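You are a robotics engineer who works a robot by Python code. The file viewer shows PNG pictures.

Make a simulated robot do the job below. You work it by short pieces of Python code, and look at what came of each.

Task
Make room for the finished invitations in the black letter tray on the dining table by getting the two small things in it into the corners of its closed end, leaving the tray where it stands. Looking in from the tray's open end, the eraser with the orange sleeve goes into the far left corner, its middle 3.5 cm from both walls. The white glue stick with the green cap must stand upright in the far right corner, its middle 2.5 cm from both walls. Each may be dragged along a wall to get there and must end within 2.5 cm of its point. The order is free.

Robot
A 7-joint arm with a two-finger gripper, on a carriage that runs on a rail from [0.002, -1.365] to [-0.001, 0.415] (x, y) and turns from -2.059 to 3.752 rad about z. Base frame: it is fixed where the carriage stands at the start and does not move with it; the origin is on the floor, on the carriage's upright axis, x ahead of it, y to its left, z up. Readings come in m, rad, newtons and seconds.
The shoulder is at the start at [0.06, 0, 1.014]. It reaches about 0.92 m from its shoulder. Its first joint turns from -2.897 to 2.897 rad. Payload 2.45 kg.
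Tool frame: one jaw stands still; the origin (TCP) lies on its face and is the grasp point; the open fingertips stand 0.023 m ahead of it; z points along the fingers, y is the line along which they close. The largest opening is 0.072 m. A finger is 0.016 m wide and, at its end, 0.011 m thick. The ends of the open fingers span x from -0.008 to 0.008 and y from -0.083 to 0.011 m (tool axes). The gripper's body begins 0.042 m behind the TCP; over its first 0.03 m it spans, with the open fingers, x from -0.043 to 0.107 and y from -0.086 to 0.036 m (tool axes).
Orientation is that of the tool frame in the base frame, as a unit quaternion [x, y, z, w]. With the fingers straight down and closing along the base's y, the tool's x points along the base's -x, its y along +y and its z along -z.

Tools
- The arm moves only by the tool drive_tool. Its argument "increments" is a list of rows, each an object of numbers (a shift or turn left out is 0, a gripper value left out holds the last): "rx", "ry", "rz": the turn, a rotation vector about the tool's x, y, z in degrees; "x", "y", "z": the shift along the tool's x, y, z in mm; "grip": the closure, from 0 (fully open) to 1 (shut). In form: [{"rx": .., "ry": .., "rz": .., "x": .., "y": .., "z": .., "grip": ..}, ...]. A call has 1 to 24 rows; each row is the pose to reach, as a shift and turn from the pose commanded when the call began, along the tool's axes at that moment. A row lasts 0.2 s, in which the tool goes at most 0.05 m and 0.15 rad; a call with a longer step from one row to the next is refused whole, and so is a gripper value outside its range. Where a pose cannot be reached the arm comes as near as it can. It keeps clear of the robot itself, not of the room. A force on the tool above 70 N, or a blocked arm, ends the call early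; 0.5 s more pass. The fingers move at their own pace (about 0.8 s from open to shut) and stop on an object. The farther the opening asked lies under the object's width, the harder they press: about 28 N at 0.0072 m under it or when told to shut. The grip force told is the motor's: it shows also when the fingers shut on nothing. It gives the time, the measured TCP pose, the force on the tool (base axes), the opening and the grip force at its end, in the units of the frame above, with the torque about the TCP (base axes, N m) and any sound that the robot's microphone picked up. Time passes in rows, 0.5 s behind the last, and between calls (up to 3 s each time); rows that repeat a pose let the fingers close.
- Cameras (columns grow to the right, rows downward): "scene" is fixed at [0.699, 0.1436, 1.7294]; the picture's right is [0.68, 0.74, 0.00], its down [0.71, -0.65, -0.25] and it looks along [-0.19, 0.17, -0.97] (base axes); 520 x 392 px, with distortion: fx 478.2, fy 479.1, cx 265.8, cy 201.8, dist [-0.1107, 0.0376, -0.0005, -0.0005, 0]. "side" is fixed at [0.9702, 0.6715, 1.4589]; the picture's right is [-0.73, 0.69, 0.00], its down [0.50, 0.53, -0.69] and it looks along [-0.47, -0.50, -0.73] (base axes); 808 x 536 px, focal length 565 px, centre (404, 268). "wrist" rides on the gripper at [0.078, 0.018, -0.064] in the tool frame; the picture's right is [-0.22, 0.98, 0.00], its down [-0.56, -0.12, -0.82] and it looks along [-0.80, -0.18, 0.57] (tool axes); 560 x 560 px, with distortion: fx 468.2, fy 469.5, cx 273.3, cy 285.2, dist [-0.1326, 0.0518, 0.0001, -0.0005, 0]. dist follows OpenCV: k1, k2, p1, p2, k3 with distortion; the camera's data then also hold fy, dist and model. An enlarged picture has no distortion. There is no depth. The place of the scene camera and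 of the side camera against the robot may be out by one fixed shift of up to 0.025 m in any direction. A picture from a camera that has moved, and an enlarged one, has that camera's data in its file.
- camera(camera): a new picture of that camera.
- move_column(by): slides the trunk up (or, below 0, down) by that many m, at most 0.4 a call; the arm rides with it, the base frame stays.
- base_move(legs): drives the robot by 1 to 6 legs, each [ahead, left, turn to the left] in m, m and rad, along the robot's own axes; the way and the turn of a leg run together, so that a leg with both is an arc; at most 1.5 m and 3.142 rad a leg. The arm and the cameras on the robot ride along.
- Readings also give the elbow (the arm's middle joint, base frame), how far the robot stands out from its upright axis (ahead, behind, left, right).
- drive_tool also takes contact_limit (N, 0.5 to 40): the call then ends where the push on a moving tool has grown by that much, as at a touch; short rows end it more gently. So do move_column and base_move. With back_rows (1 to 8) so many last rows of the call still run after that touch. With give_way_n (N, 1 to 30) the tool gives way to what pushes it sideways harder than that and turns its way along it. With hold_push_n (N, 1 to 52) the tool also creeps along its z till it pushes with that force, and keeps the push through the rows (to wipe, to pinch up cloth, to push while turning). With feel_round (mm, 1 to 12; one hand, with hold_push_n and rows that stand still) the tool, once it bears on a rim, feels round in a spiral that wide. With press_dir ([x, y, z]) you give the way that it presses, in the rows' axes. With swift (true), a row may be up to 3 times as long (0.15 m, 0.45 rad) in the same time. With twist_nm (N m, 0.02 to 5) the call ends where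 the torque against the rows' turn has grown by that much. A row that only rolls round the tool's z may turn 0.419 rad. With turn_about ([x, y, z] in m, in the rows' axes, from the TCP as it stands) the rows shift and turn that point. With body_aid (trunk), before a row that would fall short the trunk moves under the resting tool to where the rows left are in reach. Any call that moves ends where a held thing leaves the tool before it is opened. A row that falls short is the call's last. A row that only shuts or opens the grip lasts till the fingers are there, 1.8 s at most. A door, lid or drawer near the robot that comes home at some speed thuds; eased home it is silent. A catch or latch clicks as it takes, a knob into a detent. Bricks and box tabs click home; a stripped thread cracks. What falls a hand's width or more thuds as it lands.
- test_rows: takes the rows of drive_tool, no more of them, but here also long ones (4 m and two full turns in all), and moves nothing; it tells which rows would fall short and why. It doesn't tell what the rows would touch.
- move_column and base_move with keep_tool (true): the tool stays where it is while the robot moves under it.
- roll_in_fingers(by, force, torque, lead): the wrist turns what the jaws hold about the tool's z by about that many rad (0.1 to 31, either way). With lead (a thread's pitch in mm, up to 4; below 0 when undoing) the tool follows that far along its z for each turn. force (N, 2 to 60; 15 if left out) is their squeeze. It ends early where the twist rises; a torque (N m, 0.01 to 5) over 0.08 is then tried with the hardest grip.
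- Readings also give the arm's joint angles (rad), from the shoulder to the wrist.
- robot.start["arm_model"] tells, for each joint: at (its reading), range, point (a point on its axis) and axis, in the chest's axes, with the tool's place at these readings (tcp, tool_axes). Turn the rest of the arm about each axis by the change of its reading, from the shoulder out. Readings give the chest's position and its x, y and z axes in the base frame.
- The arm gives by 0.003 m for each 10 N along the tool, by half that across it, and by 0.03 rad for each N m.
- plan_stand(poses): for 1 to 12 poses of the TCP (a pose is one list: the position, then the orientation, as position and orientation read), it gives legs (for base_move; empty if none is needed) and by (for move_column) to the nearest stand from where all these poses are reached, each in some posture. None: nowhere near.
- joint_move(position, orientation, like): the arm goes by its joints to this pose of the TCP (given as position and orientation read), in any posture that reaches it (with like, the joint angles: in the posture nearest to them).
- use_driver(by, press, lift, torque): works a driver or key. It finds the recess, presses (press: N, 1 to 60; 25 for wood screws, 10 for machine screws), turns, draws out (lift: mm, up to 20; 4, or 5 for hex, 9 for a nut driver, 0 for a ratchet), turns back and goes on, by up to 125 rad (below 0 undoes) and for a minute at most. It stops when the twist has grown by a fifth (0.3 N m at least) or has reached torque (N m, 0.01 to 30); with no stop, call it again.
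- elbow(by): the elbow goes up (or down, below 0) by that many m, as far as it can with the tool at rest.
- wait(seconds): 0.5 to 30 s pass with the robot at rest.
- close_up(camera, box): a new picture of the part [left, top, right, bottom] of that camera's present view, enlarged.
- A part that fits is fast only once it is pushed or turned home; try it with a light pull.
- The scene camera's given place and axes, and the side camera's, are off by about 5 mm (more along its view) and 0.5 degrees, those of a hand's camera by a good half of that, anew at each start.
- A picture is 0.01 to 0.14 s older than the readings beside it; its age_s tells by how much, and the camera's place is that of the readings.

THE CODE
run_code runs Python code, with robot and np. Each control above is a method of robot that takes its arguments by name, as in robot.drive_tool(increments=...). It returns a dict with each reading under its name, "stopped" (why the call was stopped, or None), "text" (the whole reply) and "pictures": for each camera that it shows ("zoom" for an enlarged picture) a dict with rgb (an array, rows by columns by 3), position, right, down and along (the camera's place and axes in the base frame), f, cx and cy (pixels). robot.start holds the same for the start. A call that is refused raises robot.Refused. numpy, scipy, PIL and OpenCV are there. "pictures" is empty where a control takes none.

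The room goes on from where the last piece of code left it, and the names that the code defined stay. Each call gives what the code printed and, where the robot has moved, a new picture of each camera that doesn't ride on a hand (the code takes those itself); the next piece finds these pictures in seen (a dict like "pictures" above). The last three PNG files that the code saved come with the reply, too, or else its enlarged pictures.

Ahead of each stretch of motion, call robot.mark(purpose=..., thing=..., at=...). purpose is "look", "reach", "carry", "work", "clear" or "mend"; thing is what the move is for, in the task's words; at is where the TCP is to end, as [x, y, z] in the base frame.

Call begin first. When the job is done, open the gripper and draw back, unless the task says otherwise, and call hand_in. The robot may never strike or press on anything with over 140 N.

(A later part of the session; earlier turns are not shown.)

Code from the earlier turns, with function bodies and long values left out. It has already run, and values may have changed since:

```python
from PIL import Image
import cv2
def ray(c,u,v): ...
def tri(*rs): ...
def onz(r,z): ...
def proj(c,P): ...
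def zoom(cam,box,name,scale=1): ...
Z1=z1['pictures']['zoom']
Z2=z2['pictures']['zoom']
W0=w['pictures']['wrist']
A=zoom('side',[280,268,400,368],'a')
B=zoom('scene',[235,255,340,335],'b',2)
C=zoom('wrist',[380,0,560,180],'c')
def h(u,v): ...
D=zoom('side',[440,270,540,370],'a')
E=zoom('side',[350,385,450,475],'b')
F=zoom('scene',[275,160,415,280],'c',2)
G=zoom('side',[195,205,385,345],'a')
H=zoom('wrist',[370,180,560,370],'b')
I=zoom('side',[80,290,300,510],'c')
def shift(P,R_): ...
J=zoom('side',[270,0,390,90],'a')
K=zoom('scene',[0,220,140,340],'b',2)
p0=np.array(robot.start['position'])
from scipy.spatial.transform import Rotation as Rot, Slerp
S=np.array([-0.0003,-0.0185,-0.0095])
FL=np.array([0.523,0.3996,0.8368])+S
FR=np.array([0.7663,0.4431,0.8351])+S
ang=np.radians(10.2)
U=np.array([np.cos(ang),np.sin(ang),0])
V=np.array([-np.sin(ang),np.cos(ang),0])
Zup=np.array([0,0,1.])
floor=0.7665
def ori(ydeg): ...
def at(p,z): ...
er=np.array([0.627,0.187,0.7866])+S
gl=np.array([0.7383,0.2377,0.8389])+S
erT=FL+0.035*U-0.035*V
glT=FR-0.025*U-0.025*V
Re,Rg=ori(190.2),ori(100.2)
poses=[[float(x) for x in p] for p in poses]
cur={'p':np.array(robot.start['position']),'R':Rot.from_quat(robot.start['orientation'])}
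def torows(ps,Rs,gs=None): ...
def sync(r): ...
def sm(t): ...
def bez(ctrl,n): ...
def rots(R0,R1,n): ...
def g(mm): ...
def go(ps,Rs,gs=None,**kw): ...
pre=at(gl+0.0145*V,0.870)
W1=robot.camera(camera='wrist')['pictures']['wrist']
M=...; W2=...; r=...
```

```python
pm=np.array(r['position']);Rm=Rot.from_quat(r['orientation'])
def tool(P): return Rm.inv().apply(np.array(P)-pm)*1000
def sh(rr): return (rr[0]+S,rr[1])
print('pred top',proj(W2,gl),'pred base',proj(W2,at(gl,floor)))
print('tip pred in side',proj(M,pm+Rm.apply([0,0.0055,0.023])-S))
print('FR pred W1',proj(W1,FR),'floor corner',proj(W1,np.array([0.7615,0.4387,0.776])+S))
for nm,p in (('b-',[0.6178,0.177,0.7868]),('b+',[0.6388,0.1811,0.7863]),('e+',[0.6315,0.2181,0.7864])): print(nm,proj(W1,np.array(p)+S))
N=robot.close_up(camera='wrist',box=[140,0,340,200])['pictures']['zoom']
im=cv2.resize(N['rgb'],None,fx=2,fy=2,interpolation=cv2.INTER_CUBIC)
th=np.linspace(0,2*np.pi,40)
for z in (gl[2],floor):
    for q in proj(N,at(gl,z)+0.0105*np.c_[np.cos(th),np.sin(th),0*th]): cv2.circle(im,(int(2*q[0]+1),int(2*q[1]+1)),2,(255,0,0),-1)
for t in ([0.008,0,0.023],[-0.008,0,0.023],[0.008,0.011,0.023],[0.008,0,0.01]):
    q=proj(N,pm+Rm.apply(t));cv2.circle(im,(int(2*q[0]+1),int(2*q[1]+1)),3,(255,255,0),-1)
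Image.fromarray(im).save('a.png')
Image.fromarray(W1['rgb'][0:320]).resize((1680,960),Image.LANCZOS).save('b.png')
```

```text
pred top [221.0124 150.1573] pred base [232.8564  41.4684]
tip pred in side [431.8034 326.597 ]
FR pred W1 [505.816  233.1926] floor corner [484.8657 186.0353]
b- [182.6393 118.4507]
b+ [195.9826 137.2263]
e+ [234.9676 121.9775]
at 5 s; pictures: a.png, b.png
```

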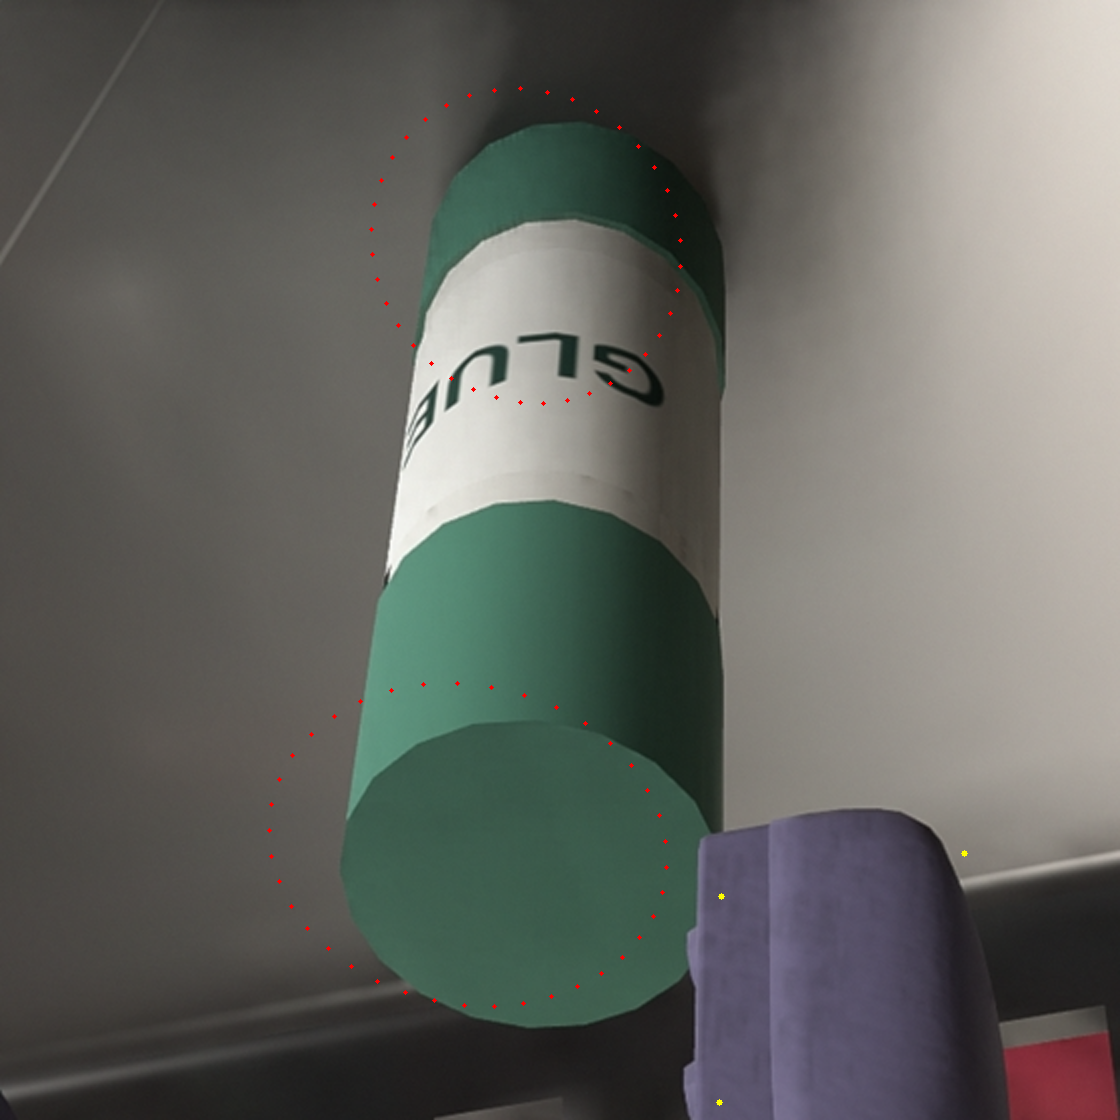

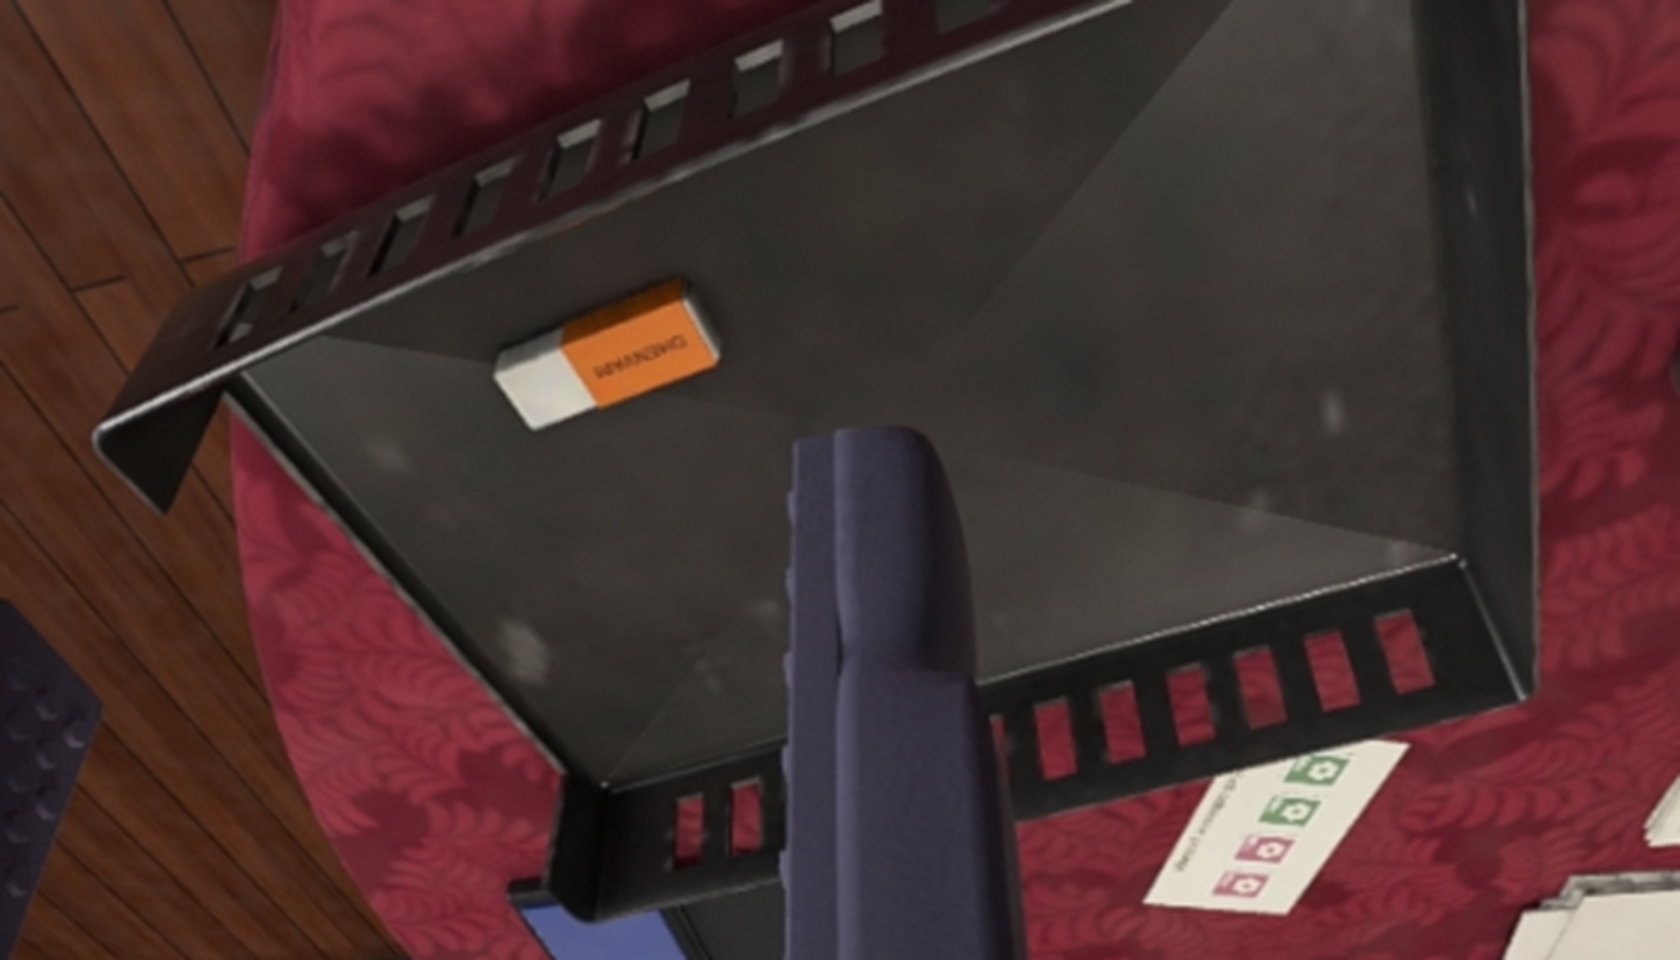

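```python
def gam(a,gm=0.55): return (255*(a/255.)**gm).astype(np.uint8)
O=robot.close_up(camera='side',box=[270,285,370,365])['pictures']['zoom']
Image.fromarray(gam(O['rgb'][:, 200:600])).resize((800,1072),Image.LANCZOS).save('a.png')
Image.fromarray(gam(W2['rgb'])).resize((1120,1120),Image.LANCZOS).save('b.png')
Image.fromarray(gam(J['rgb'][180:480,180:540])).resize((1080,900),Image.LANCZOS).save('c.png')
```

```text
at 5 s; pictures: a.png, b.png, c.png
```

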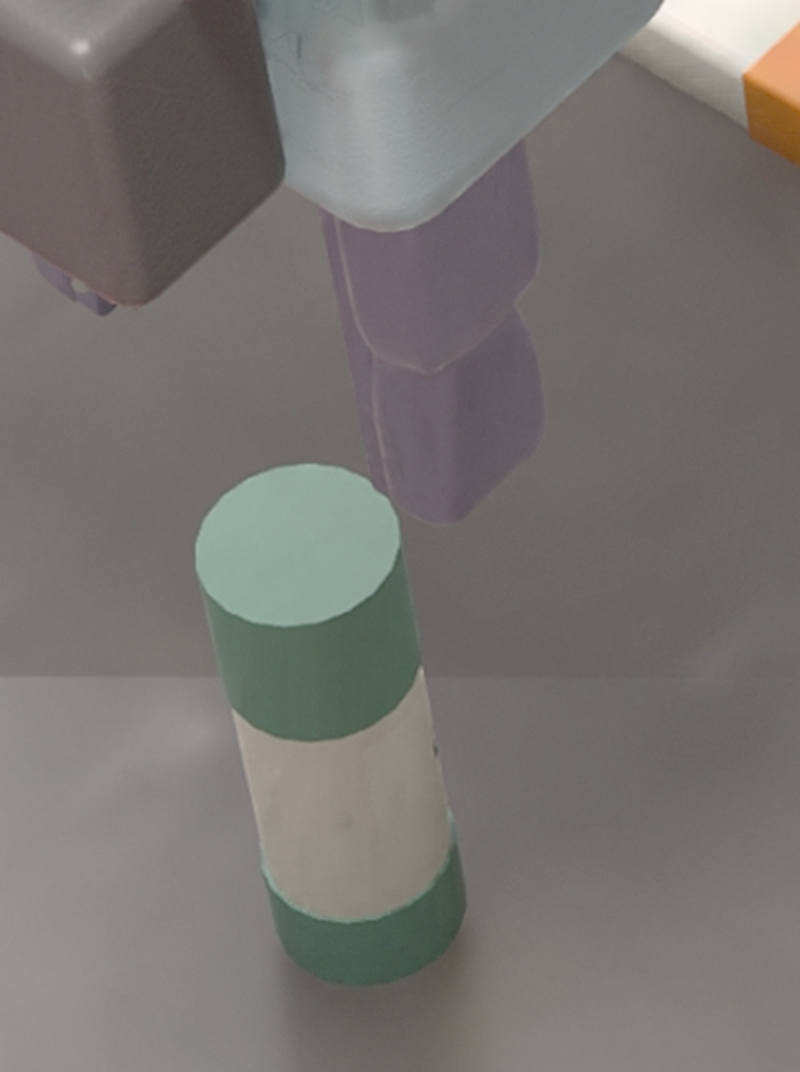

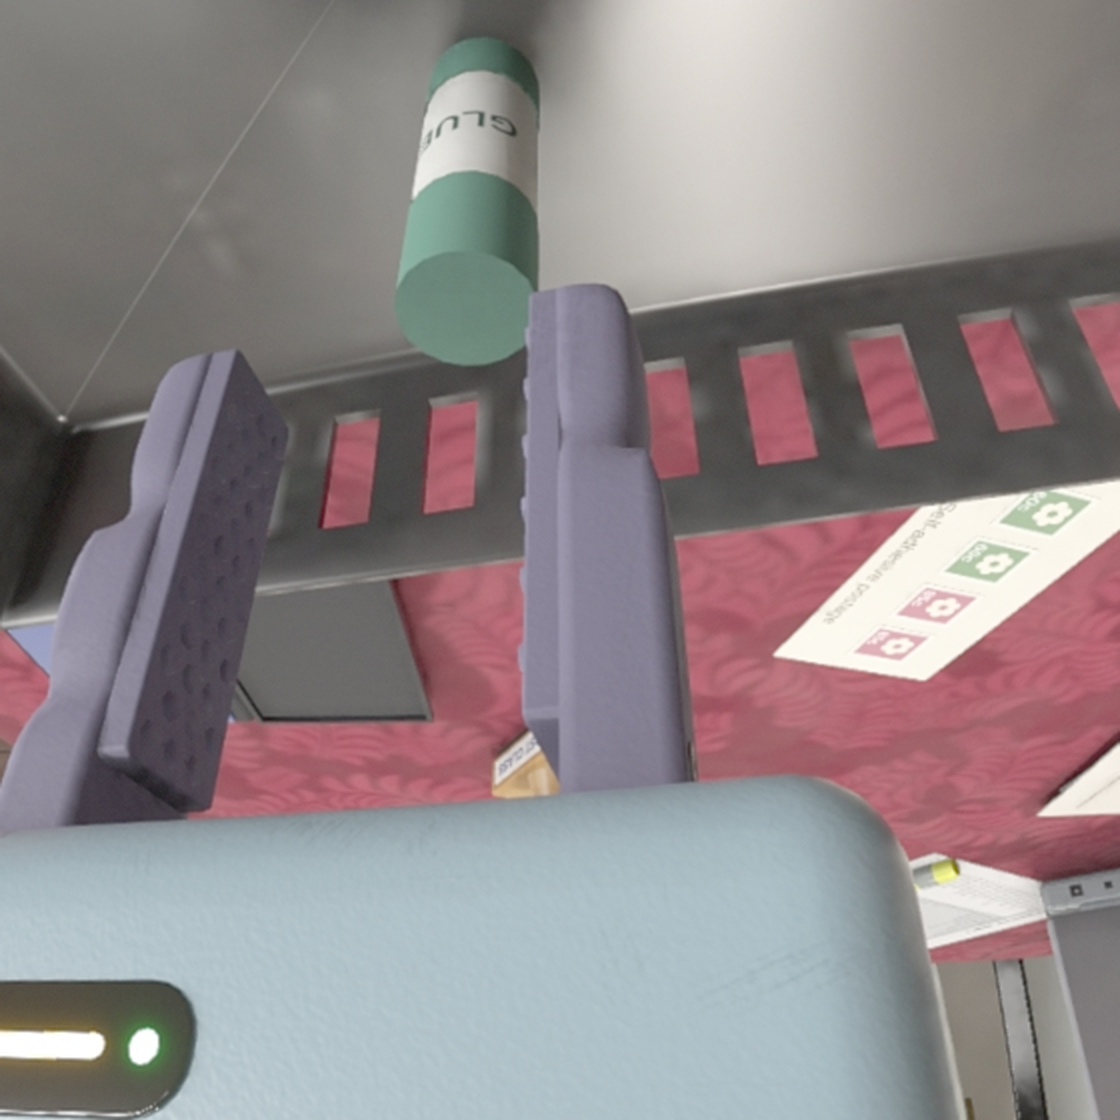

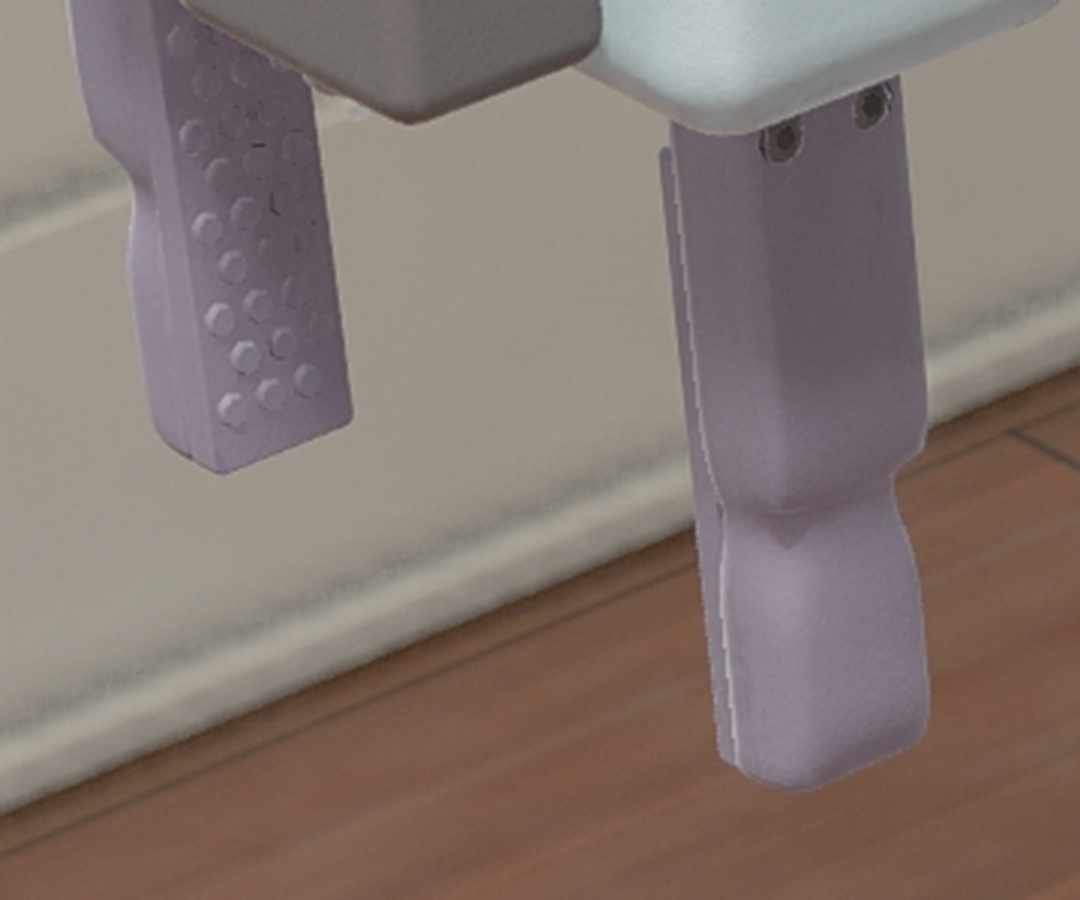

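```python
from scipy.optimize import least_squares
def t3(u,v): return ((u-1)/3,(v-1)/3)
R0=Rot.from_quat(robot.start['orientation'])
def T0(t): return p0+R0.apply(t)
def T2(t,pm=pm.copy(),Rm=Rm): return pm+Rm.apply(t)
known=[('side',J,(420,433),T0([-.008,0,.023])),('side',J,(254,338),T0([-.008,-.072,.023])),('side',J,(297.5,320),T0([.008,-.072,.023])),
('side',O,(252,158.5),T2([-.008,-.036,.023])),('side',O,(387,248.5),T2([-.008,0,.023])),('scene',K,h(441,640),T0([-.008,-.072,.023])),
('wrist',W2,h(531,293),T2([.008,0,.023])),('wrist',W2,h(237,349),T2([.008,-.036,.023])),('wrist',W2,h(289,431),T2([-.008,-.036,.023])),('wrist',W0,(33.5,236),T0([-.008,-.072,.023]))]
obs={'glue':[('side',A,(253,309)),('scene',B,h(819,522)),('wrist',N,h(532,874))],
'b-':[('side',A,(477,76)),('scene',B,h(162,291)),('wrist',C,(488,168)),('wrist',W1,t3(561,346))],
'b+':[('side',A,(432,121)),('scene',B,h(247,356)),('wrist',C,(485,246)),('wrist',W1,t3(598,407))],
'e-':[('side',A,(578,131)),('scene',B,h(275,140)),('wrist',W1,t3(682,297))],
'e+':[('side',A,(532,178)),('scene',B,h(357,204)),('wrist',W1,t3(715,363))],
'NL':[('side',G,(540,47)),('scene',Z2,(85,249)),('wrist',C,(92,228)),('wrist',W1,t3(98,437))],
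'NR':[('side',G,(96,405)),('scene',Z2,(260,389)),('wrist',H,(220,283)),('wrist',W1,t3(588,918))],
'FR':[('side',E,(398,340)),('scene',F,h(914,555)),('wrist',W1,t3(1530,697))],
'FL':[('side',D,(480,212)),('scene',F,h(233,67))],
'fNR':[('scene',Z2,(255,374)),('wrist',H,(206,152)),('wrist',W1,t3(603,787)),('wrist',W2,h(62,420))],
'fFR':[('scene',F,h(837,584)),('wrist',W1,t3(1458,560))],
's1':[('scene',Z2,(468,341)),('side',I,(466,520)),('wrist',W2,h(774,655)),('wrist',W1,t3(1144,903))],
's2':[('scene',Z2,(519,321)),('wrist',W2,h(927,681)),('wrist',W1,t3(1288,914))],
's3':[('scene',Z2,(470,221)),('wrist',W1,t3(1409,745))],
's4':[('scene',Z2,(419,240)),('side',I,(708,424))],
'lid':[('side',I,(287,363)),('wrist',H,(340,366)),('wrist',W2,h(430,719))],
'bottle':[('side',Z1,(635,430)),('scene',F,h(926,196))]}
def fix(kind,c,x):
    i={'side':3,'scene':9,'wrist':15}[kind]
    Mx=np.c_[c['right'],c['down'],c['along']]
    c2=dict(c);c2['position']=c['position']+Mx@x[i:i+3]+(x[:3] if kind!='wrist' else 0)
    M2=Mx@Rot.from_rotvec(x[i+3:i+6]).as_matrix()
    c2['right'],c2['down'],c2['along']=M2.T
    return c2
def err(kind,c,uv,P,x):
    c2=fix(kind,c,x);dep=(P-c2['position'])@c2['along']
    return (proj(c2,P)-np.array(uv))/c['f']*dep,dep
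def BA(verbose=True):
    names=list(obs)
    X0=np.r_[S,np.zeros(18),np.concatenate([tri(*[(sh(ray(c,*uv)) if k!='wrist' else ray(c,*uv)) for k,c,uv in obs[n]])[0] for n in names])]
    sig=np.r_[[.015]*3,[.004,.004,.007],[.007]*3,[.004,.004,.007],[.007]*3,[.0025]*3,[.004]*3]
    def res(x):
        o=[x[:21]/sig]
        for k,c,uv,P in known: o.append(err(k,c,uv,P,x)[0]/(0.0005 if k=='wrist' else 0.001))
        for j,n in enumerate(names):
            for k,c,uv in obs[n]:
                e,dep=err(k,c,uv,x[21+3*j:24+3*j],x);o.append(e/(0.0005+0.002*dep if k=='wrist' else 0.0007))
        return np.concatenate(o)
    s=least_squares(res,X0,x_scale=0.001,loss='soft_l1');x=s.x
    cov=np.sqrt(np.diag(np.linalg.inv(s.jac.T@s.jac)))
    Pt={n:x[21+3*j:24+3*j] for j,n in enumerate(names)}
    if verbose:
        print(x[:21].reshape(-1,3))
        for k,c,uv,P in known: print(k,(err(k,c,uv,P,x)[0]*1000).round(1),end=' ')
        print()
        for j,n in enumerate(names): print(n,Pt[n],(cov[21+3*j:24+3*j]*1000).round(1),[round(float(np.linalg.norm(err(k,c,uv,Pt[n],x)[0])*1000),1) for k,c,uv in obs[n]])
    return x,Pt
X,Pt=BA()
print('glue in tool',tool(Pt['glue']))
```

```text
[[ 0.0088 -0.0075 -0.0024]
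 [-0.0003  0.0014  0.0014]
 [-0.0002 -0.0028  0.0029]
 [-0.0006  0.0001 -0.004 ]
 [ 0.0001 -0.0077 -0.0005]
 [ 0.0023  0.0022  0.0013]
 [-0.0024  0.0024 -0.0025]]
side [-0.8 -0.5] side [-0.2 -0.1] side [ 0.8 -0.4] side [0.4 0.2] side [-0.9 -1.5] scene [0.6 0.1] wrist [-1.6 -0.2] wrist [ 0.1 -0.5] wrist [ 0.3 -0.1] wrist [0.4 0.8] 
glue [0.7448 0.2244 0.8277] [0.8 0.7 1.2] [0.2, 0.2, 0.2]
b- [0.6226 0.1623 0.7737] [0.8 0.9 1.3] [0.3, 0.3, 0.5, 0.8]
b+ [0.6442 0.1666 0.7742] [0.8 0.9 1.2] [0.5, 0.3, 0.4, 0.2]
e- [0.6153 0.2003 0.7747] [0.9 0.9 1.5] [0.2, 0.3, 0.7]
e+ [0.6367 0.204  0.7744] [0.9 0.9 1.5] [0.3, 0.1, 0.6]
NL [0.5878 0.053  0.8221] [0.8 0.9 1.2] [0.7, 0.2, 1.2, 0.9]
NR [0.833  0.0981 0.8224] [0.9 1.1 1.4] [0.5, 0.7, 1.3, 1.5]
FR [0.773  0.4322 0.8235] [1.1 1.  1.7] [0.1, 0.2, 0.4]
FL [0.5263 0.3879 0.8242] [1.1 1.1 2. ] [0.3, 0.3]
fNR [0.8247 0.1033 0.7654] [1.1 1.  1.6] [0.4, 0.5, 0.4, 0.9]
fFR [0.7674 0.4261 0.7661] [1.3 1.5 2.6] [0.3, 1.5]
s1 [0.968  0.3145 0.7605] [1.3 1.1 1.7] [1.2, 0.3, 1.0, 1.6]
s2 [0.9944 0.3785 0.7587] [1.9 1.5 2. ] [0.7, 3.0, 1.7]
s3 [0.8747 0.4216 0.7594] [1.5 1.5 2.9] [0.1, 0.3]
s4 [0.8491 0.3576 0.7594] [1.5 1.5 2.1] [1.2, 1.4]
lid [0.9948 0.1797 0.7698] [1.4 1.3 1.6] [0.4, 1.8, 0.6]
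bottle [0.6997 0.4977 0.866 ] [1.3 1.1 2.1] [0.1, 0.1]
glue in tool [ -8.3599 -11.9954  42.4175]
at 5 s; pictures: none, as the robot has not moved
```

```python
gl=Pt['glue'].copy();floor=0.764
gp=at(gl+0.0120*V,0.822)
robot.mark(purpose='reach',thing='white glue stick with the green cap',at=[float(x) for x in gp])
off=pm-cur['p'];off[2]=0
n=7
r=go(bez([cur['p'],at(gp-off+0.001*V,0.862),at(gp-off+0.001*V,0.85),gp-off],n),[Rg]*n)
pm=np.array(r['position']);Rm=Rot.from_quat(r['orientation'])
print('glue in tool',tool(gl))
def overlay(cam,box,circs,name,pts=()):
    c=robot.close_up(camera=cam,box=box)['pictures']['zoom'];c2=fix(cam,c,X)
    im=cv2.resize(gam(c['rgb'],0.7),None,fx=2,fy=2,interpolation=cv2.INTER_CUBIC)
    for p in circs:
        for q in proj(c2,p+0.0105*np.c_[np.cos(th),np.sin(th),0*th]): cv2.circle(im,(int(2*q[0]+1),int(2*q[1]+1)),2,(255,0,0),-1)
    for p in pts:
        q=proj(c2,p);cv2.circle(im,(int(2*q[0]+1),int(2*q[1]+1)),2,(255,255,0),-1)
    Image.fromarray(im).save(name+'.png');return c
N2=overlay('wrist',[80,100,400,420],[gl,at(gl,floor)],'a')
O2=zoom('side',[270,285,370,365],'b')
```

```text
stopped None aim [0.7435 0.2351 0.822 ] {'position': [0.7435, 0.2348, 0.8228], 'orientation': [-0.088, 0.996, 0.002, -0.001], 'contact_force': [0.2, 0.4, 0.1], 'opening': 0.036, 'grasp_force': 0.0}
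glue in tool [  0.515  -10.4346  -4.962 ]
at 7 s; pictures: scene, side, a.png, b.png
```

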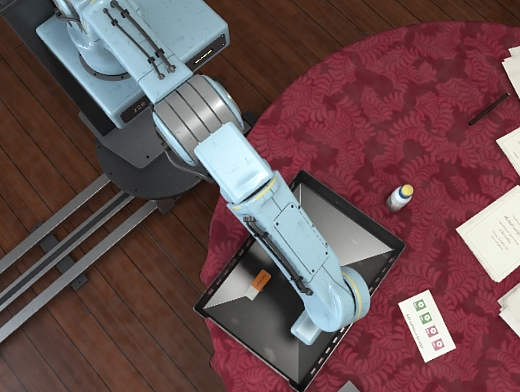

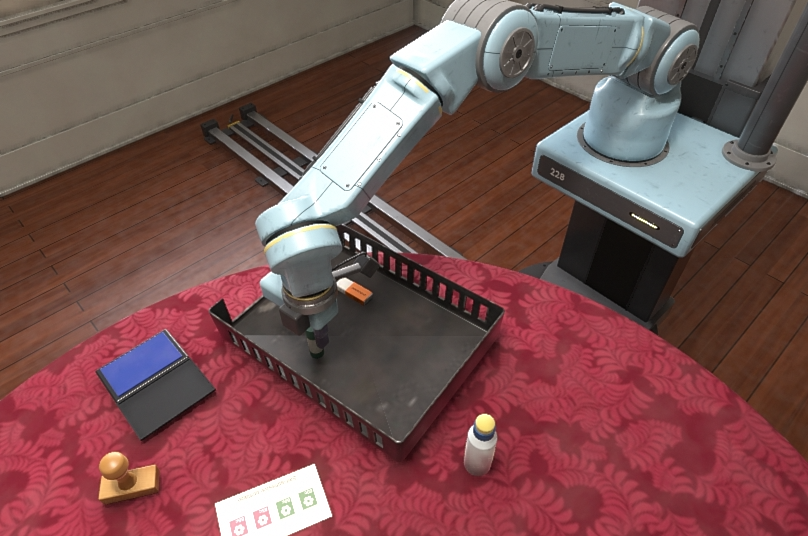

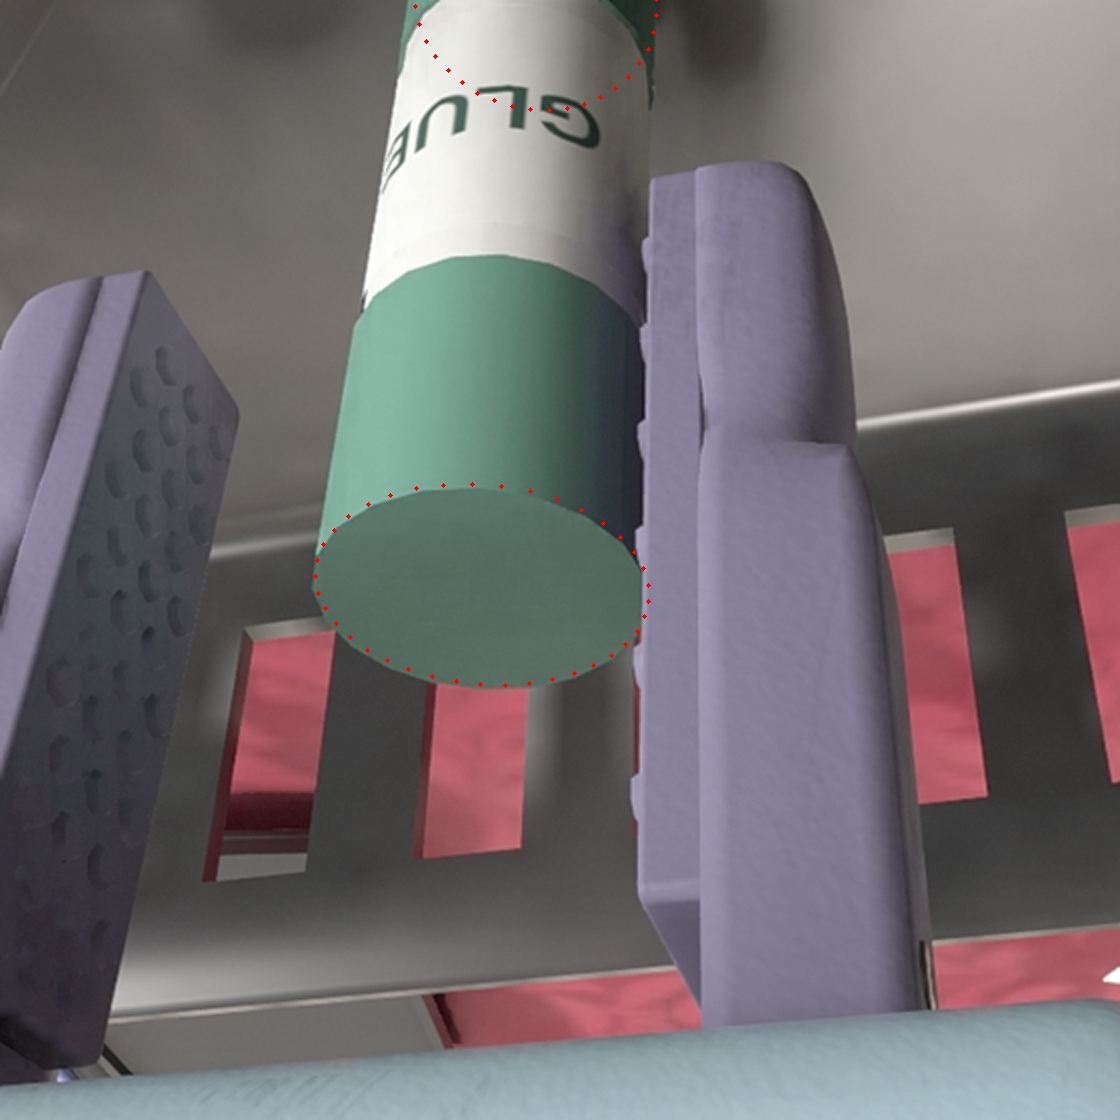

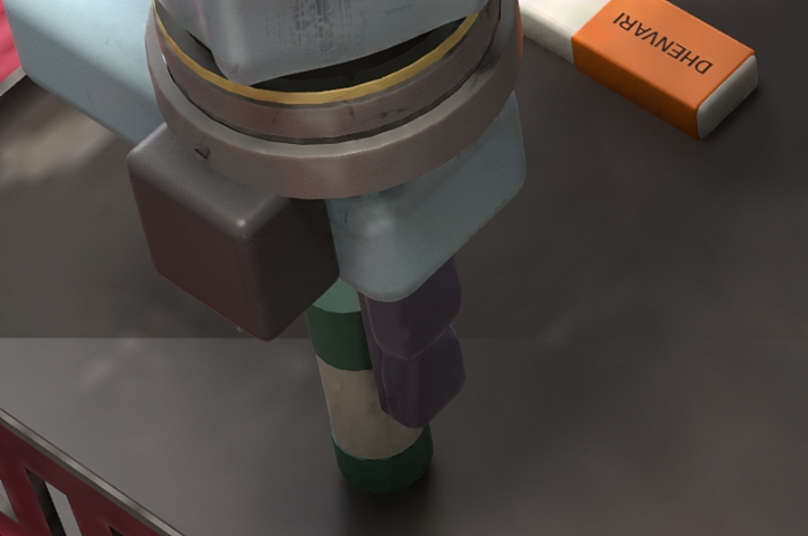

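```python
r=go([cur['p']],[Rg],[g(16.5)])
zgrasp=r['position'][2]
if 0.016<r['opening']<0.024 and r['grasp_force']>4:
    FR=Pt['FR'].copy();FL=Pt['FL'].copy()
    glT=FR-0.025*U-0.027*V
    tp=at(glT+0.0105*V,0.822)
    robot.mark(purpose='carry',thing='white glue stick with the green cap',at=[float(x) for x in tp])
    e=at(tp-0.008*V,0.833);n=12
    r=go(bez([cur['p'],at(cur['p'],0.86),at(e-0.03*V,0.85),e],n),[Rg]*n)
    pm=np.array(r['position']);Rm=Rot.from_quat(r['orientation'])
    line=[FR-s*U for s in np.arange(0,0.1,0.005)]+[FR-s*V for s in np.arange(0,0.1,0.005)]
    N3=overlay('wrist',[0,0,560,560],[pm+Rm.apply([0.0005,-0.0105,-0.005])],'a',line+[at(p,floor) for p in line])
    O3=zoom('side',[340,360,470,470],'b')
```

```text
stopped None aim [0.7435 0.2351 0.822 ] {'position': [0.7435, 0.2348, 0.8226], 'orientation': [-0.088, 0.996, 0.001, -0.001], 'contact_force': [-0.4, 0.0, -0.5], 'opening': 0.0207, 'grasp_force': 13.2}
stopped None aim [0.7527 0.4037 0.833 ] {'position': [0.7524, 0.4035, 0.8332], 'orientation': [-0.087, 0.996, 0.002, -0.001], 'contact_force': [0.6, -0.3, -0.6], 'opening': 0.0207, 'grasp_force': 13.9}
at 11 s; pictures: scene, side, a.png, b.png
```

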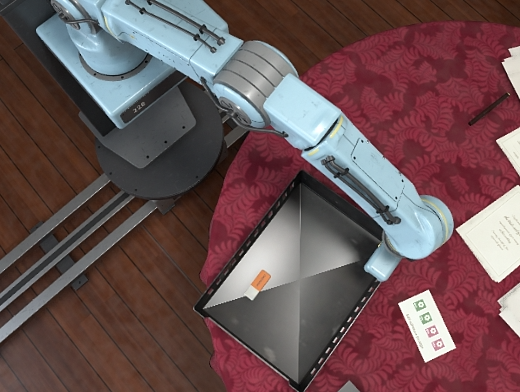

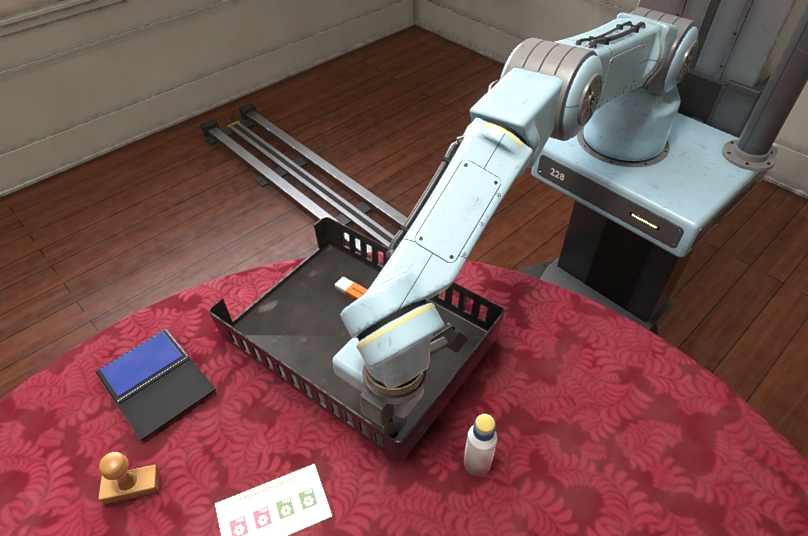

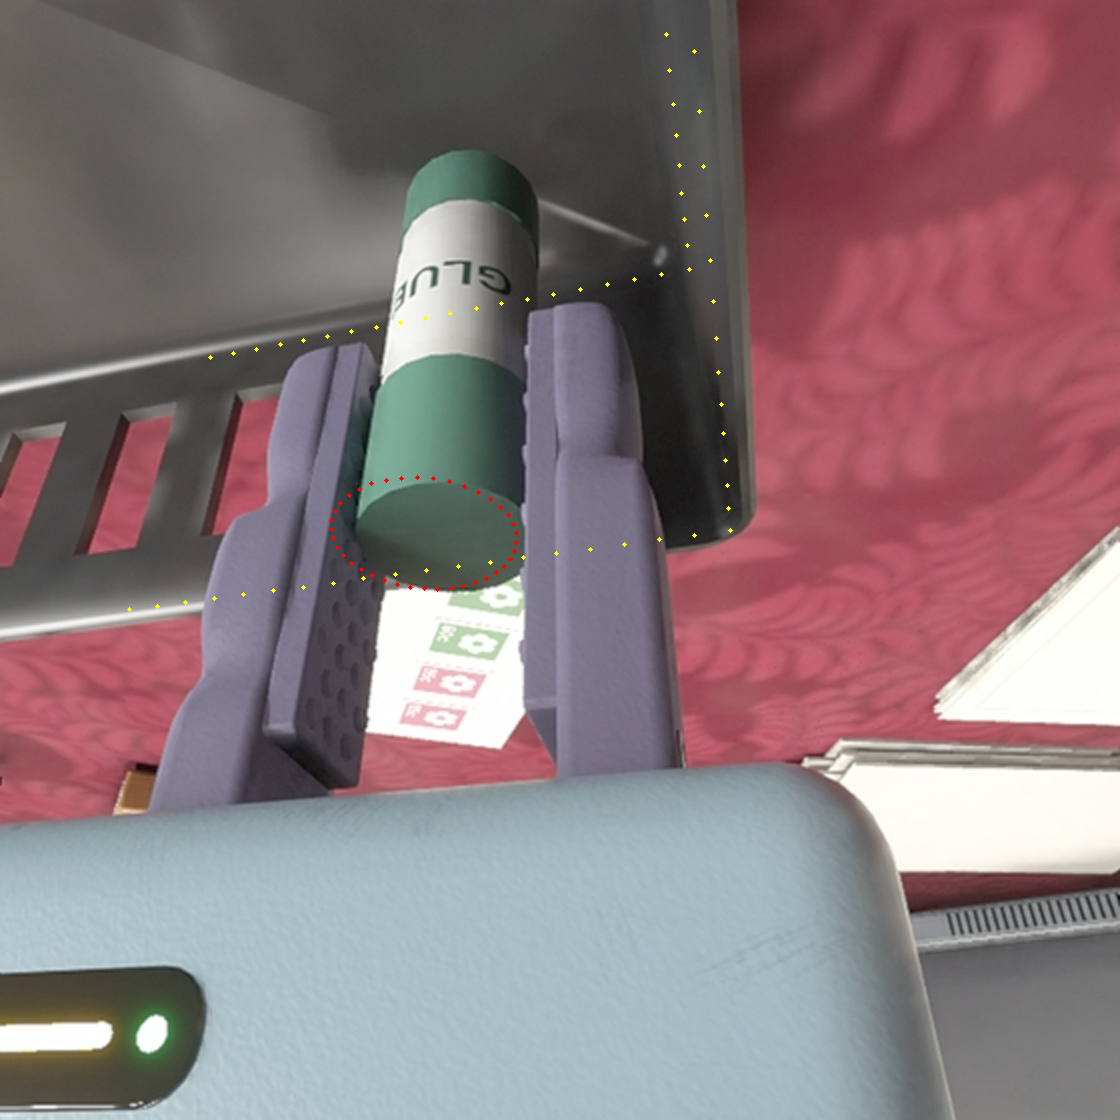

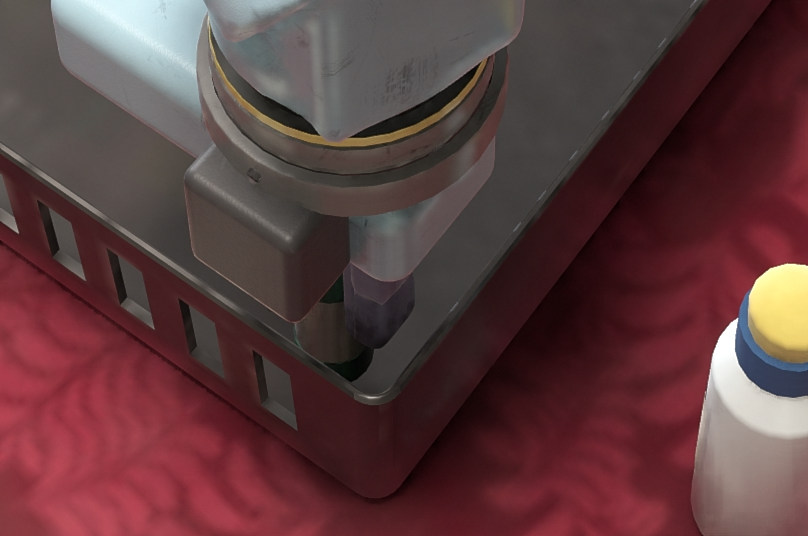

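```python
n=6
e=at(tp+0.0005*V,0.8218)
r=go(bez([cur['p'],at(e,0.829),e],n),[Rg]*n,contact_limit=4)
print(r['text'])
pm=np.array(r['position']);Rm=Rot.from_quat(r['orientation'])
N4=overlay('wrist',[100,0,460,360],[],'a',line+[at(p,floor) for p in line])
O4=zoom('side',[350,380,450,470],'b')
```

```text
stopped None aim [0.7512 0.4121 0.8218] {'position': [0.7492, 0.4121, 0.8226], 'orientation': [-0.088, 0.996, 0.002, -0.001], 'contact_force': [-0.1, -0.3, 1.1], 'opening': 0.0207, 'grasp_force': 14.1}
t: 12.5
position: [0.7492, 0.4121, 0.8226]
orientation: [-0.088, 0.996, 0.002, -0.001]
contact_force: [-0.1, -0.3, 1.1]
wrist_torque: [0.0, 0.01, -0.02]
opening: 0.0207
grasp_force: 14.1
joint angles: [-0.157, 1.227, 0.084, 0.81, -0.45, 1.306, -0.318]
elbow: [0.4495, 0.3476, 1.1155]
joints allow a turn about the tool's z of: [3.84, -2.793]
trunk travel left (down, up): [-0.497, 0.093]
robot x, y, heading: [-0.0001, 0.2794, 0.0]
stands out: [0.801, 0.228, 0.343, 1.858]
chest position: [0.0002, 0.2825, 1.0151]
chest axes: [[1.0, 0.0, 0.0001], [0.0, 1.0, 0.0], [-0.0001, 0.0, 1.0]]
at 12 s; pictures: scene, side, a.png, b.png
```

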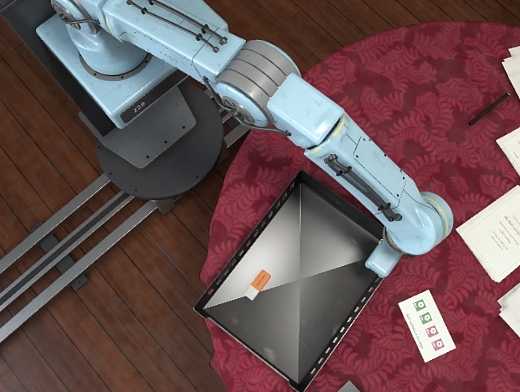

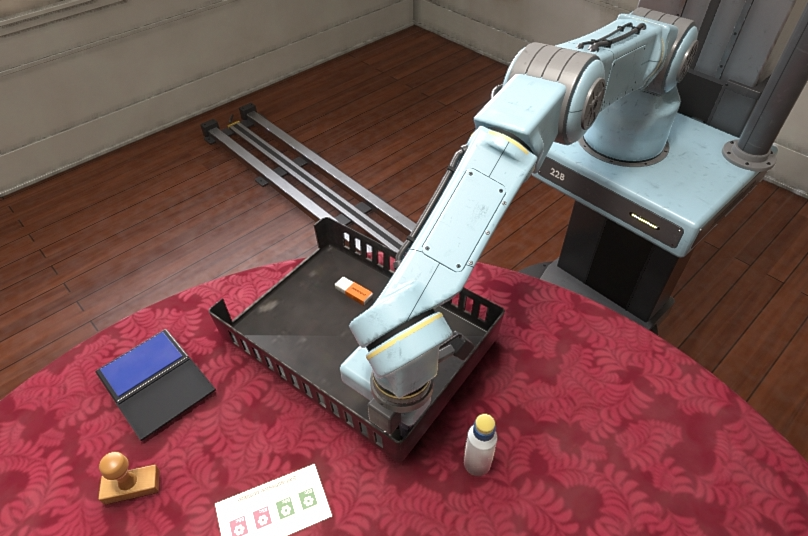

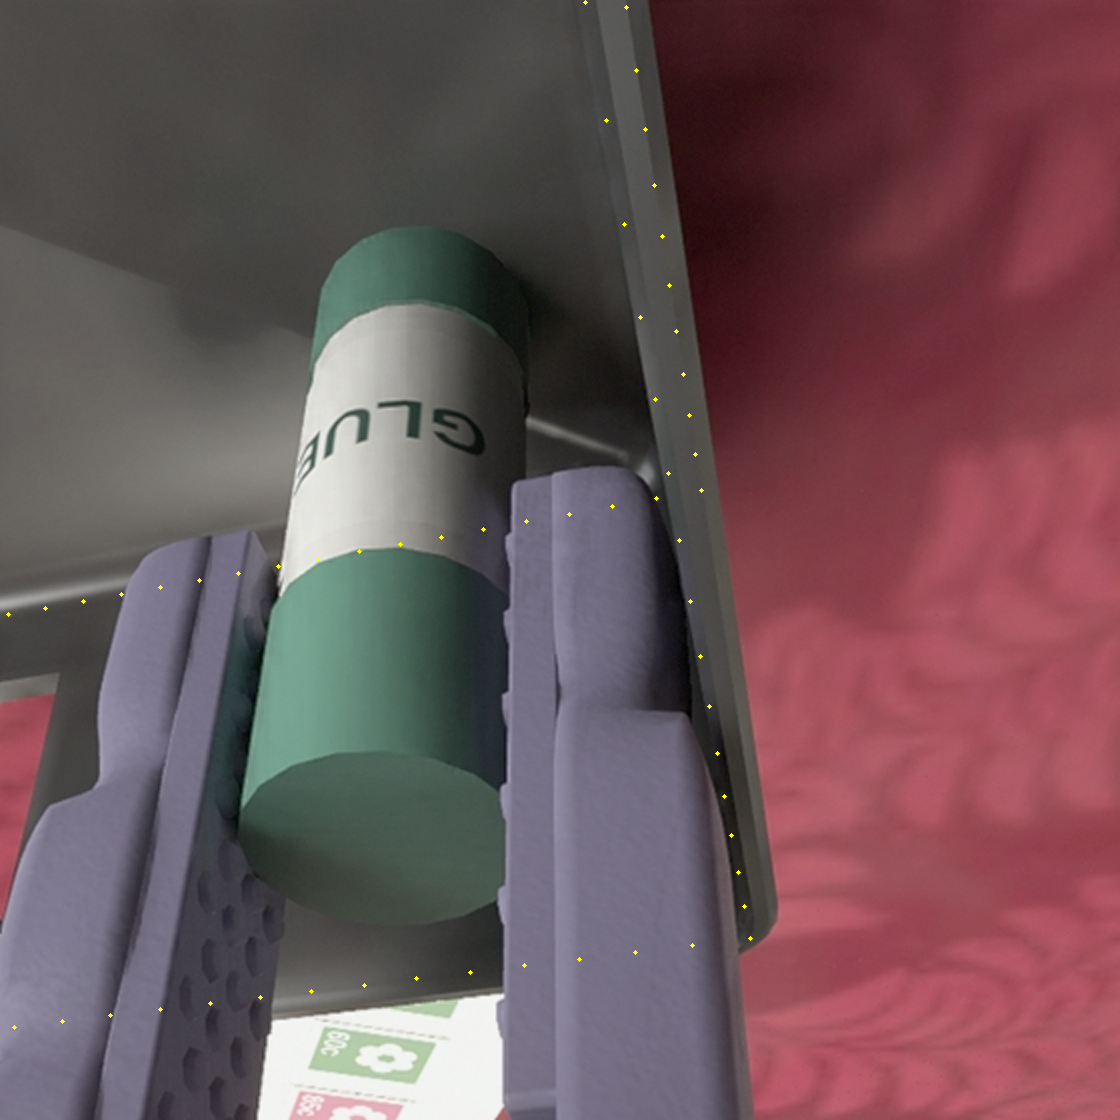

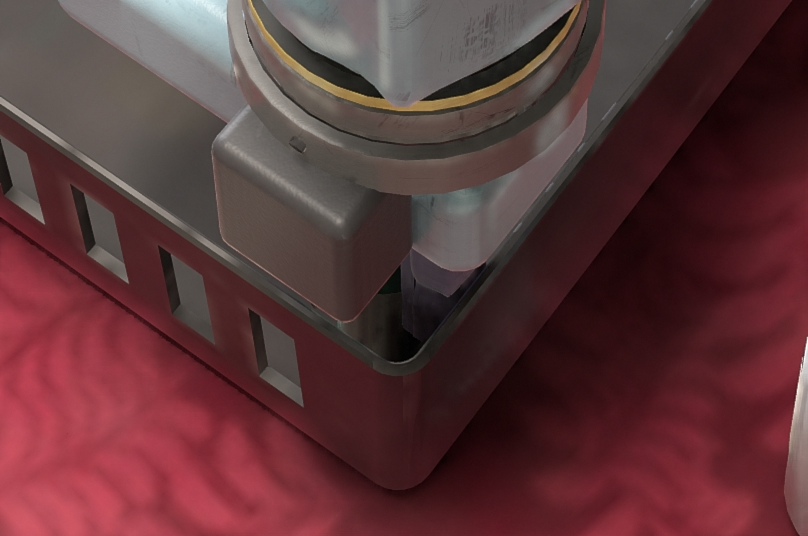

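```python
Bc=fix('scene',B,X)
cs=np.array([onz(ray(Bc,*h(*p)),0.7742) for p in ((97,378),(178,443),(277,138),(361,201))]);er=cs.mean(0)
d=(cs[2]+cs[3]-cs[0]-cs[1])/2;print(cs,er,np.linalg.norm(d),np.degrees(np.arctan2(d[1],d[0])))
p=cur['p'].copy();q=p+0.001*V
robot.mark(purpose='clear',thing='white glue stick with the green cap',at=[float(x) for x in at(q,0.872)])
ps=[p,at(q,p[2]+0.001)]+[at(q,z) for z in (0.827,0.836,0.849,0.863,0.872)]
r=go(ps,[Rg]*len(ps),[g(36)]*len(ps))
pm=np.array(r['position']);Rm=Rot.from_quat(r['orientation'])
N5=overlay('wrist',[100,0,460,360],[at(glT,gl[2]),at(glT,floor)],'a',line)
O5=zoom('side',[350,380,450,470],'b')
```

```text
[[0.627  0.1408 0.7742]
 [0.6479 0.1443 0.7742]
 [0.6156 0.2009 0.7742]
 [0.6368 0.205  0.7742]] [0.6318 0.1727 0.7742] 0.0614228620323192 100.5304997938312
stopped None aim [0.751  0.4131 0.872 ] {'position': [0.7499, 0.413, 0.873], 'orientation': [-0.088, 0.996, 0.001, -0.001], 'contact_force': [0.2, 0.1, 0.8], 'opening': 0.0364, 'grasp_force': 0.1}
at 15 s; pictures: scene, side, a.png, b.png
```

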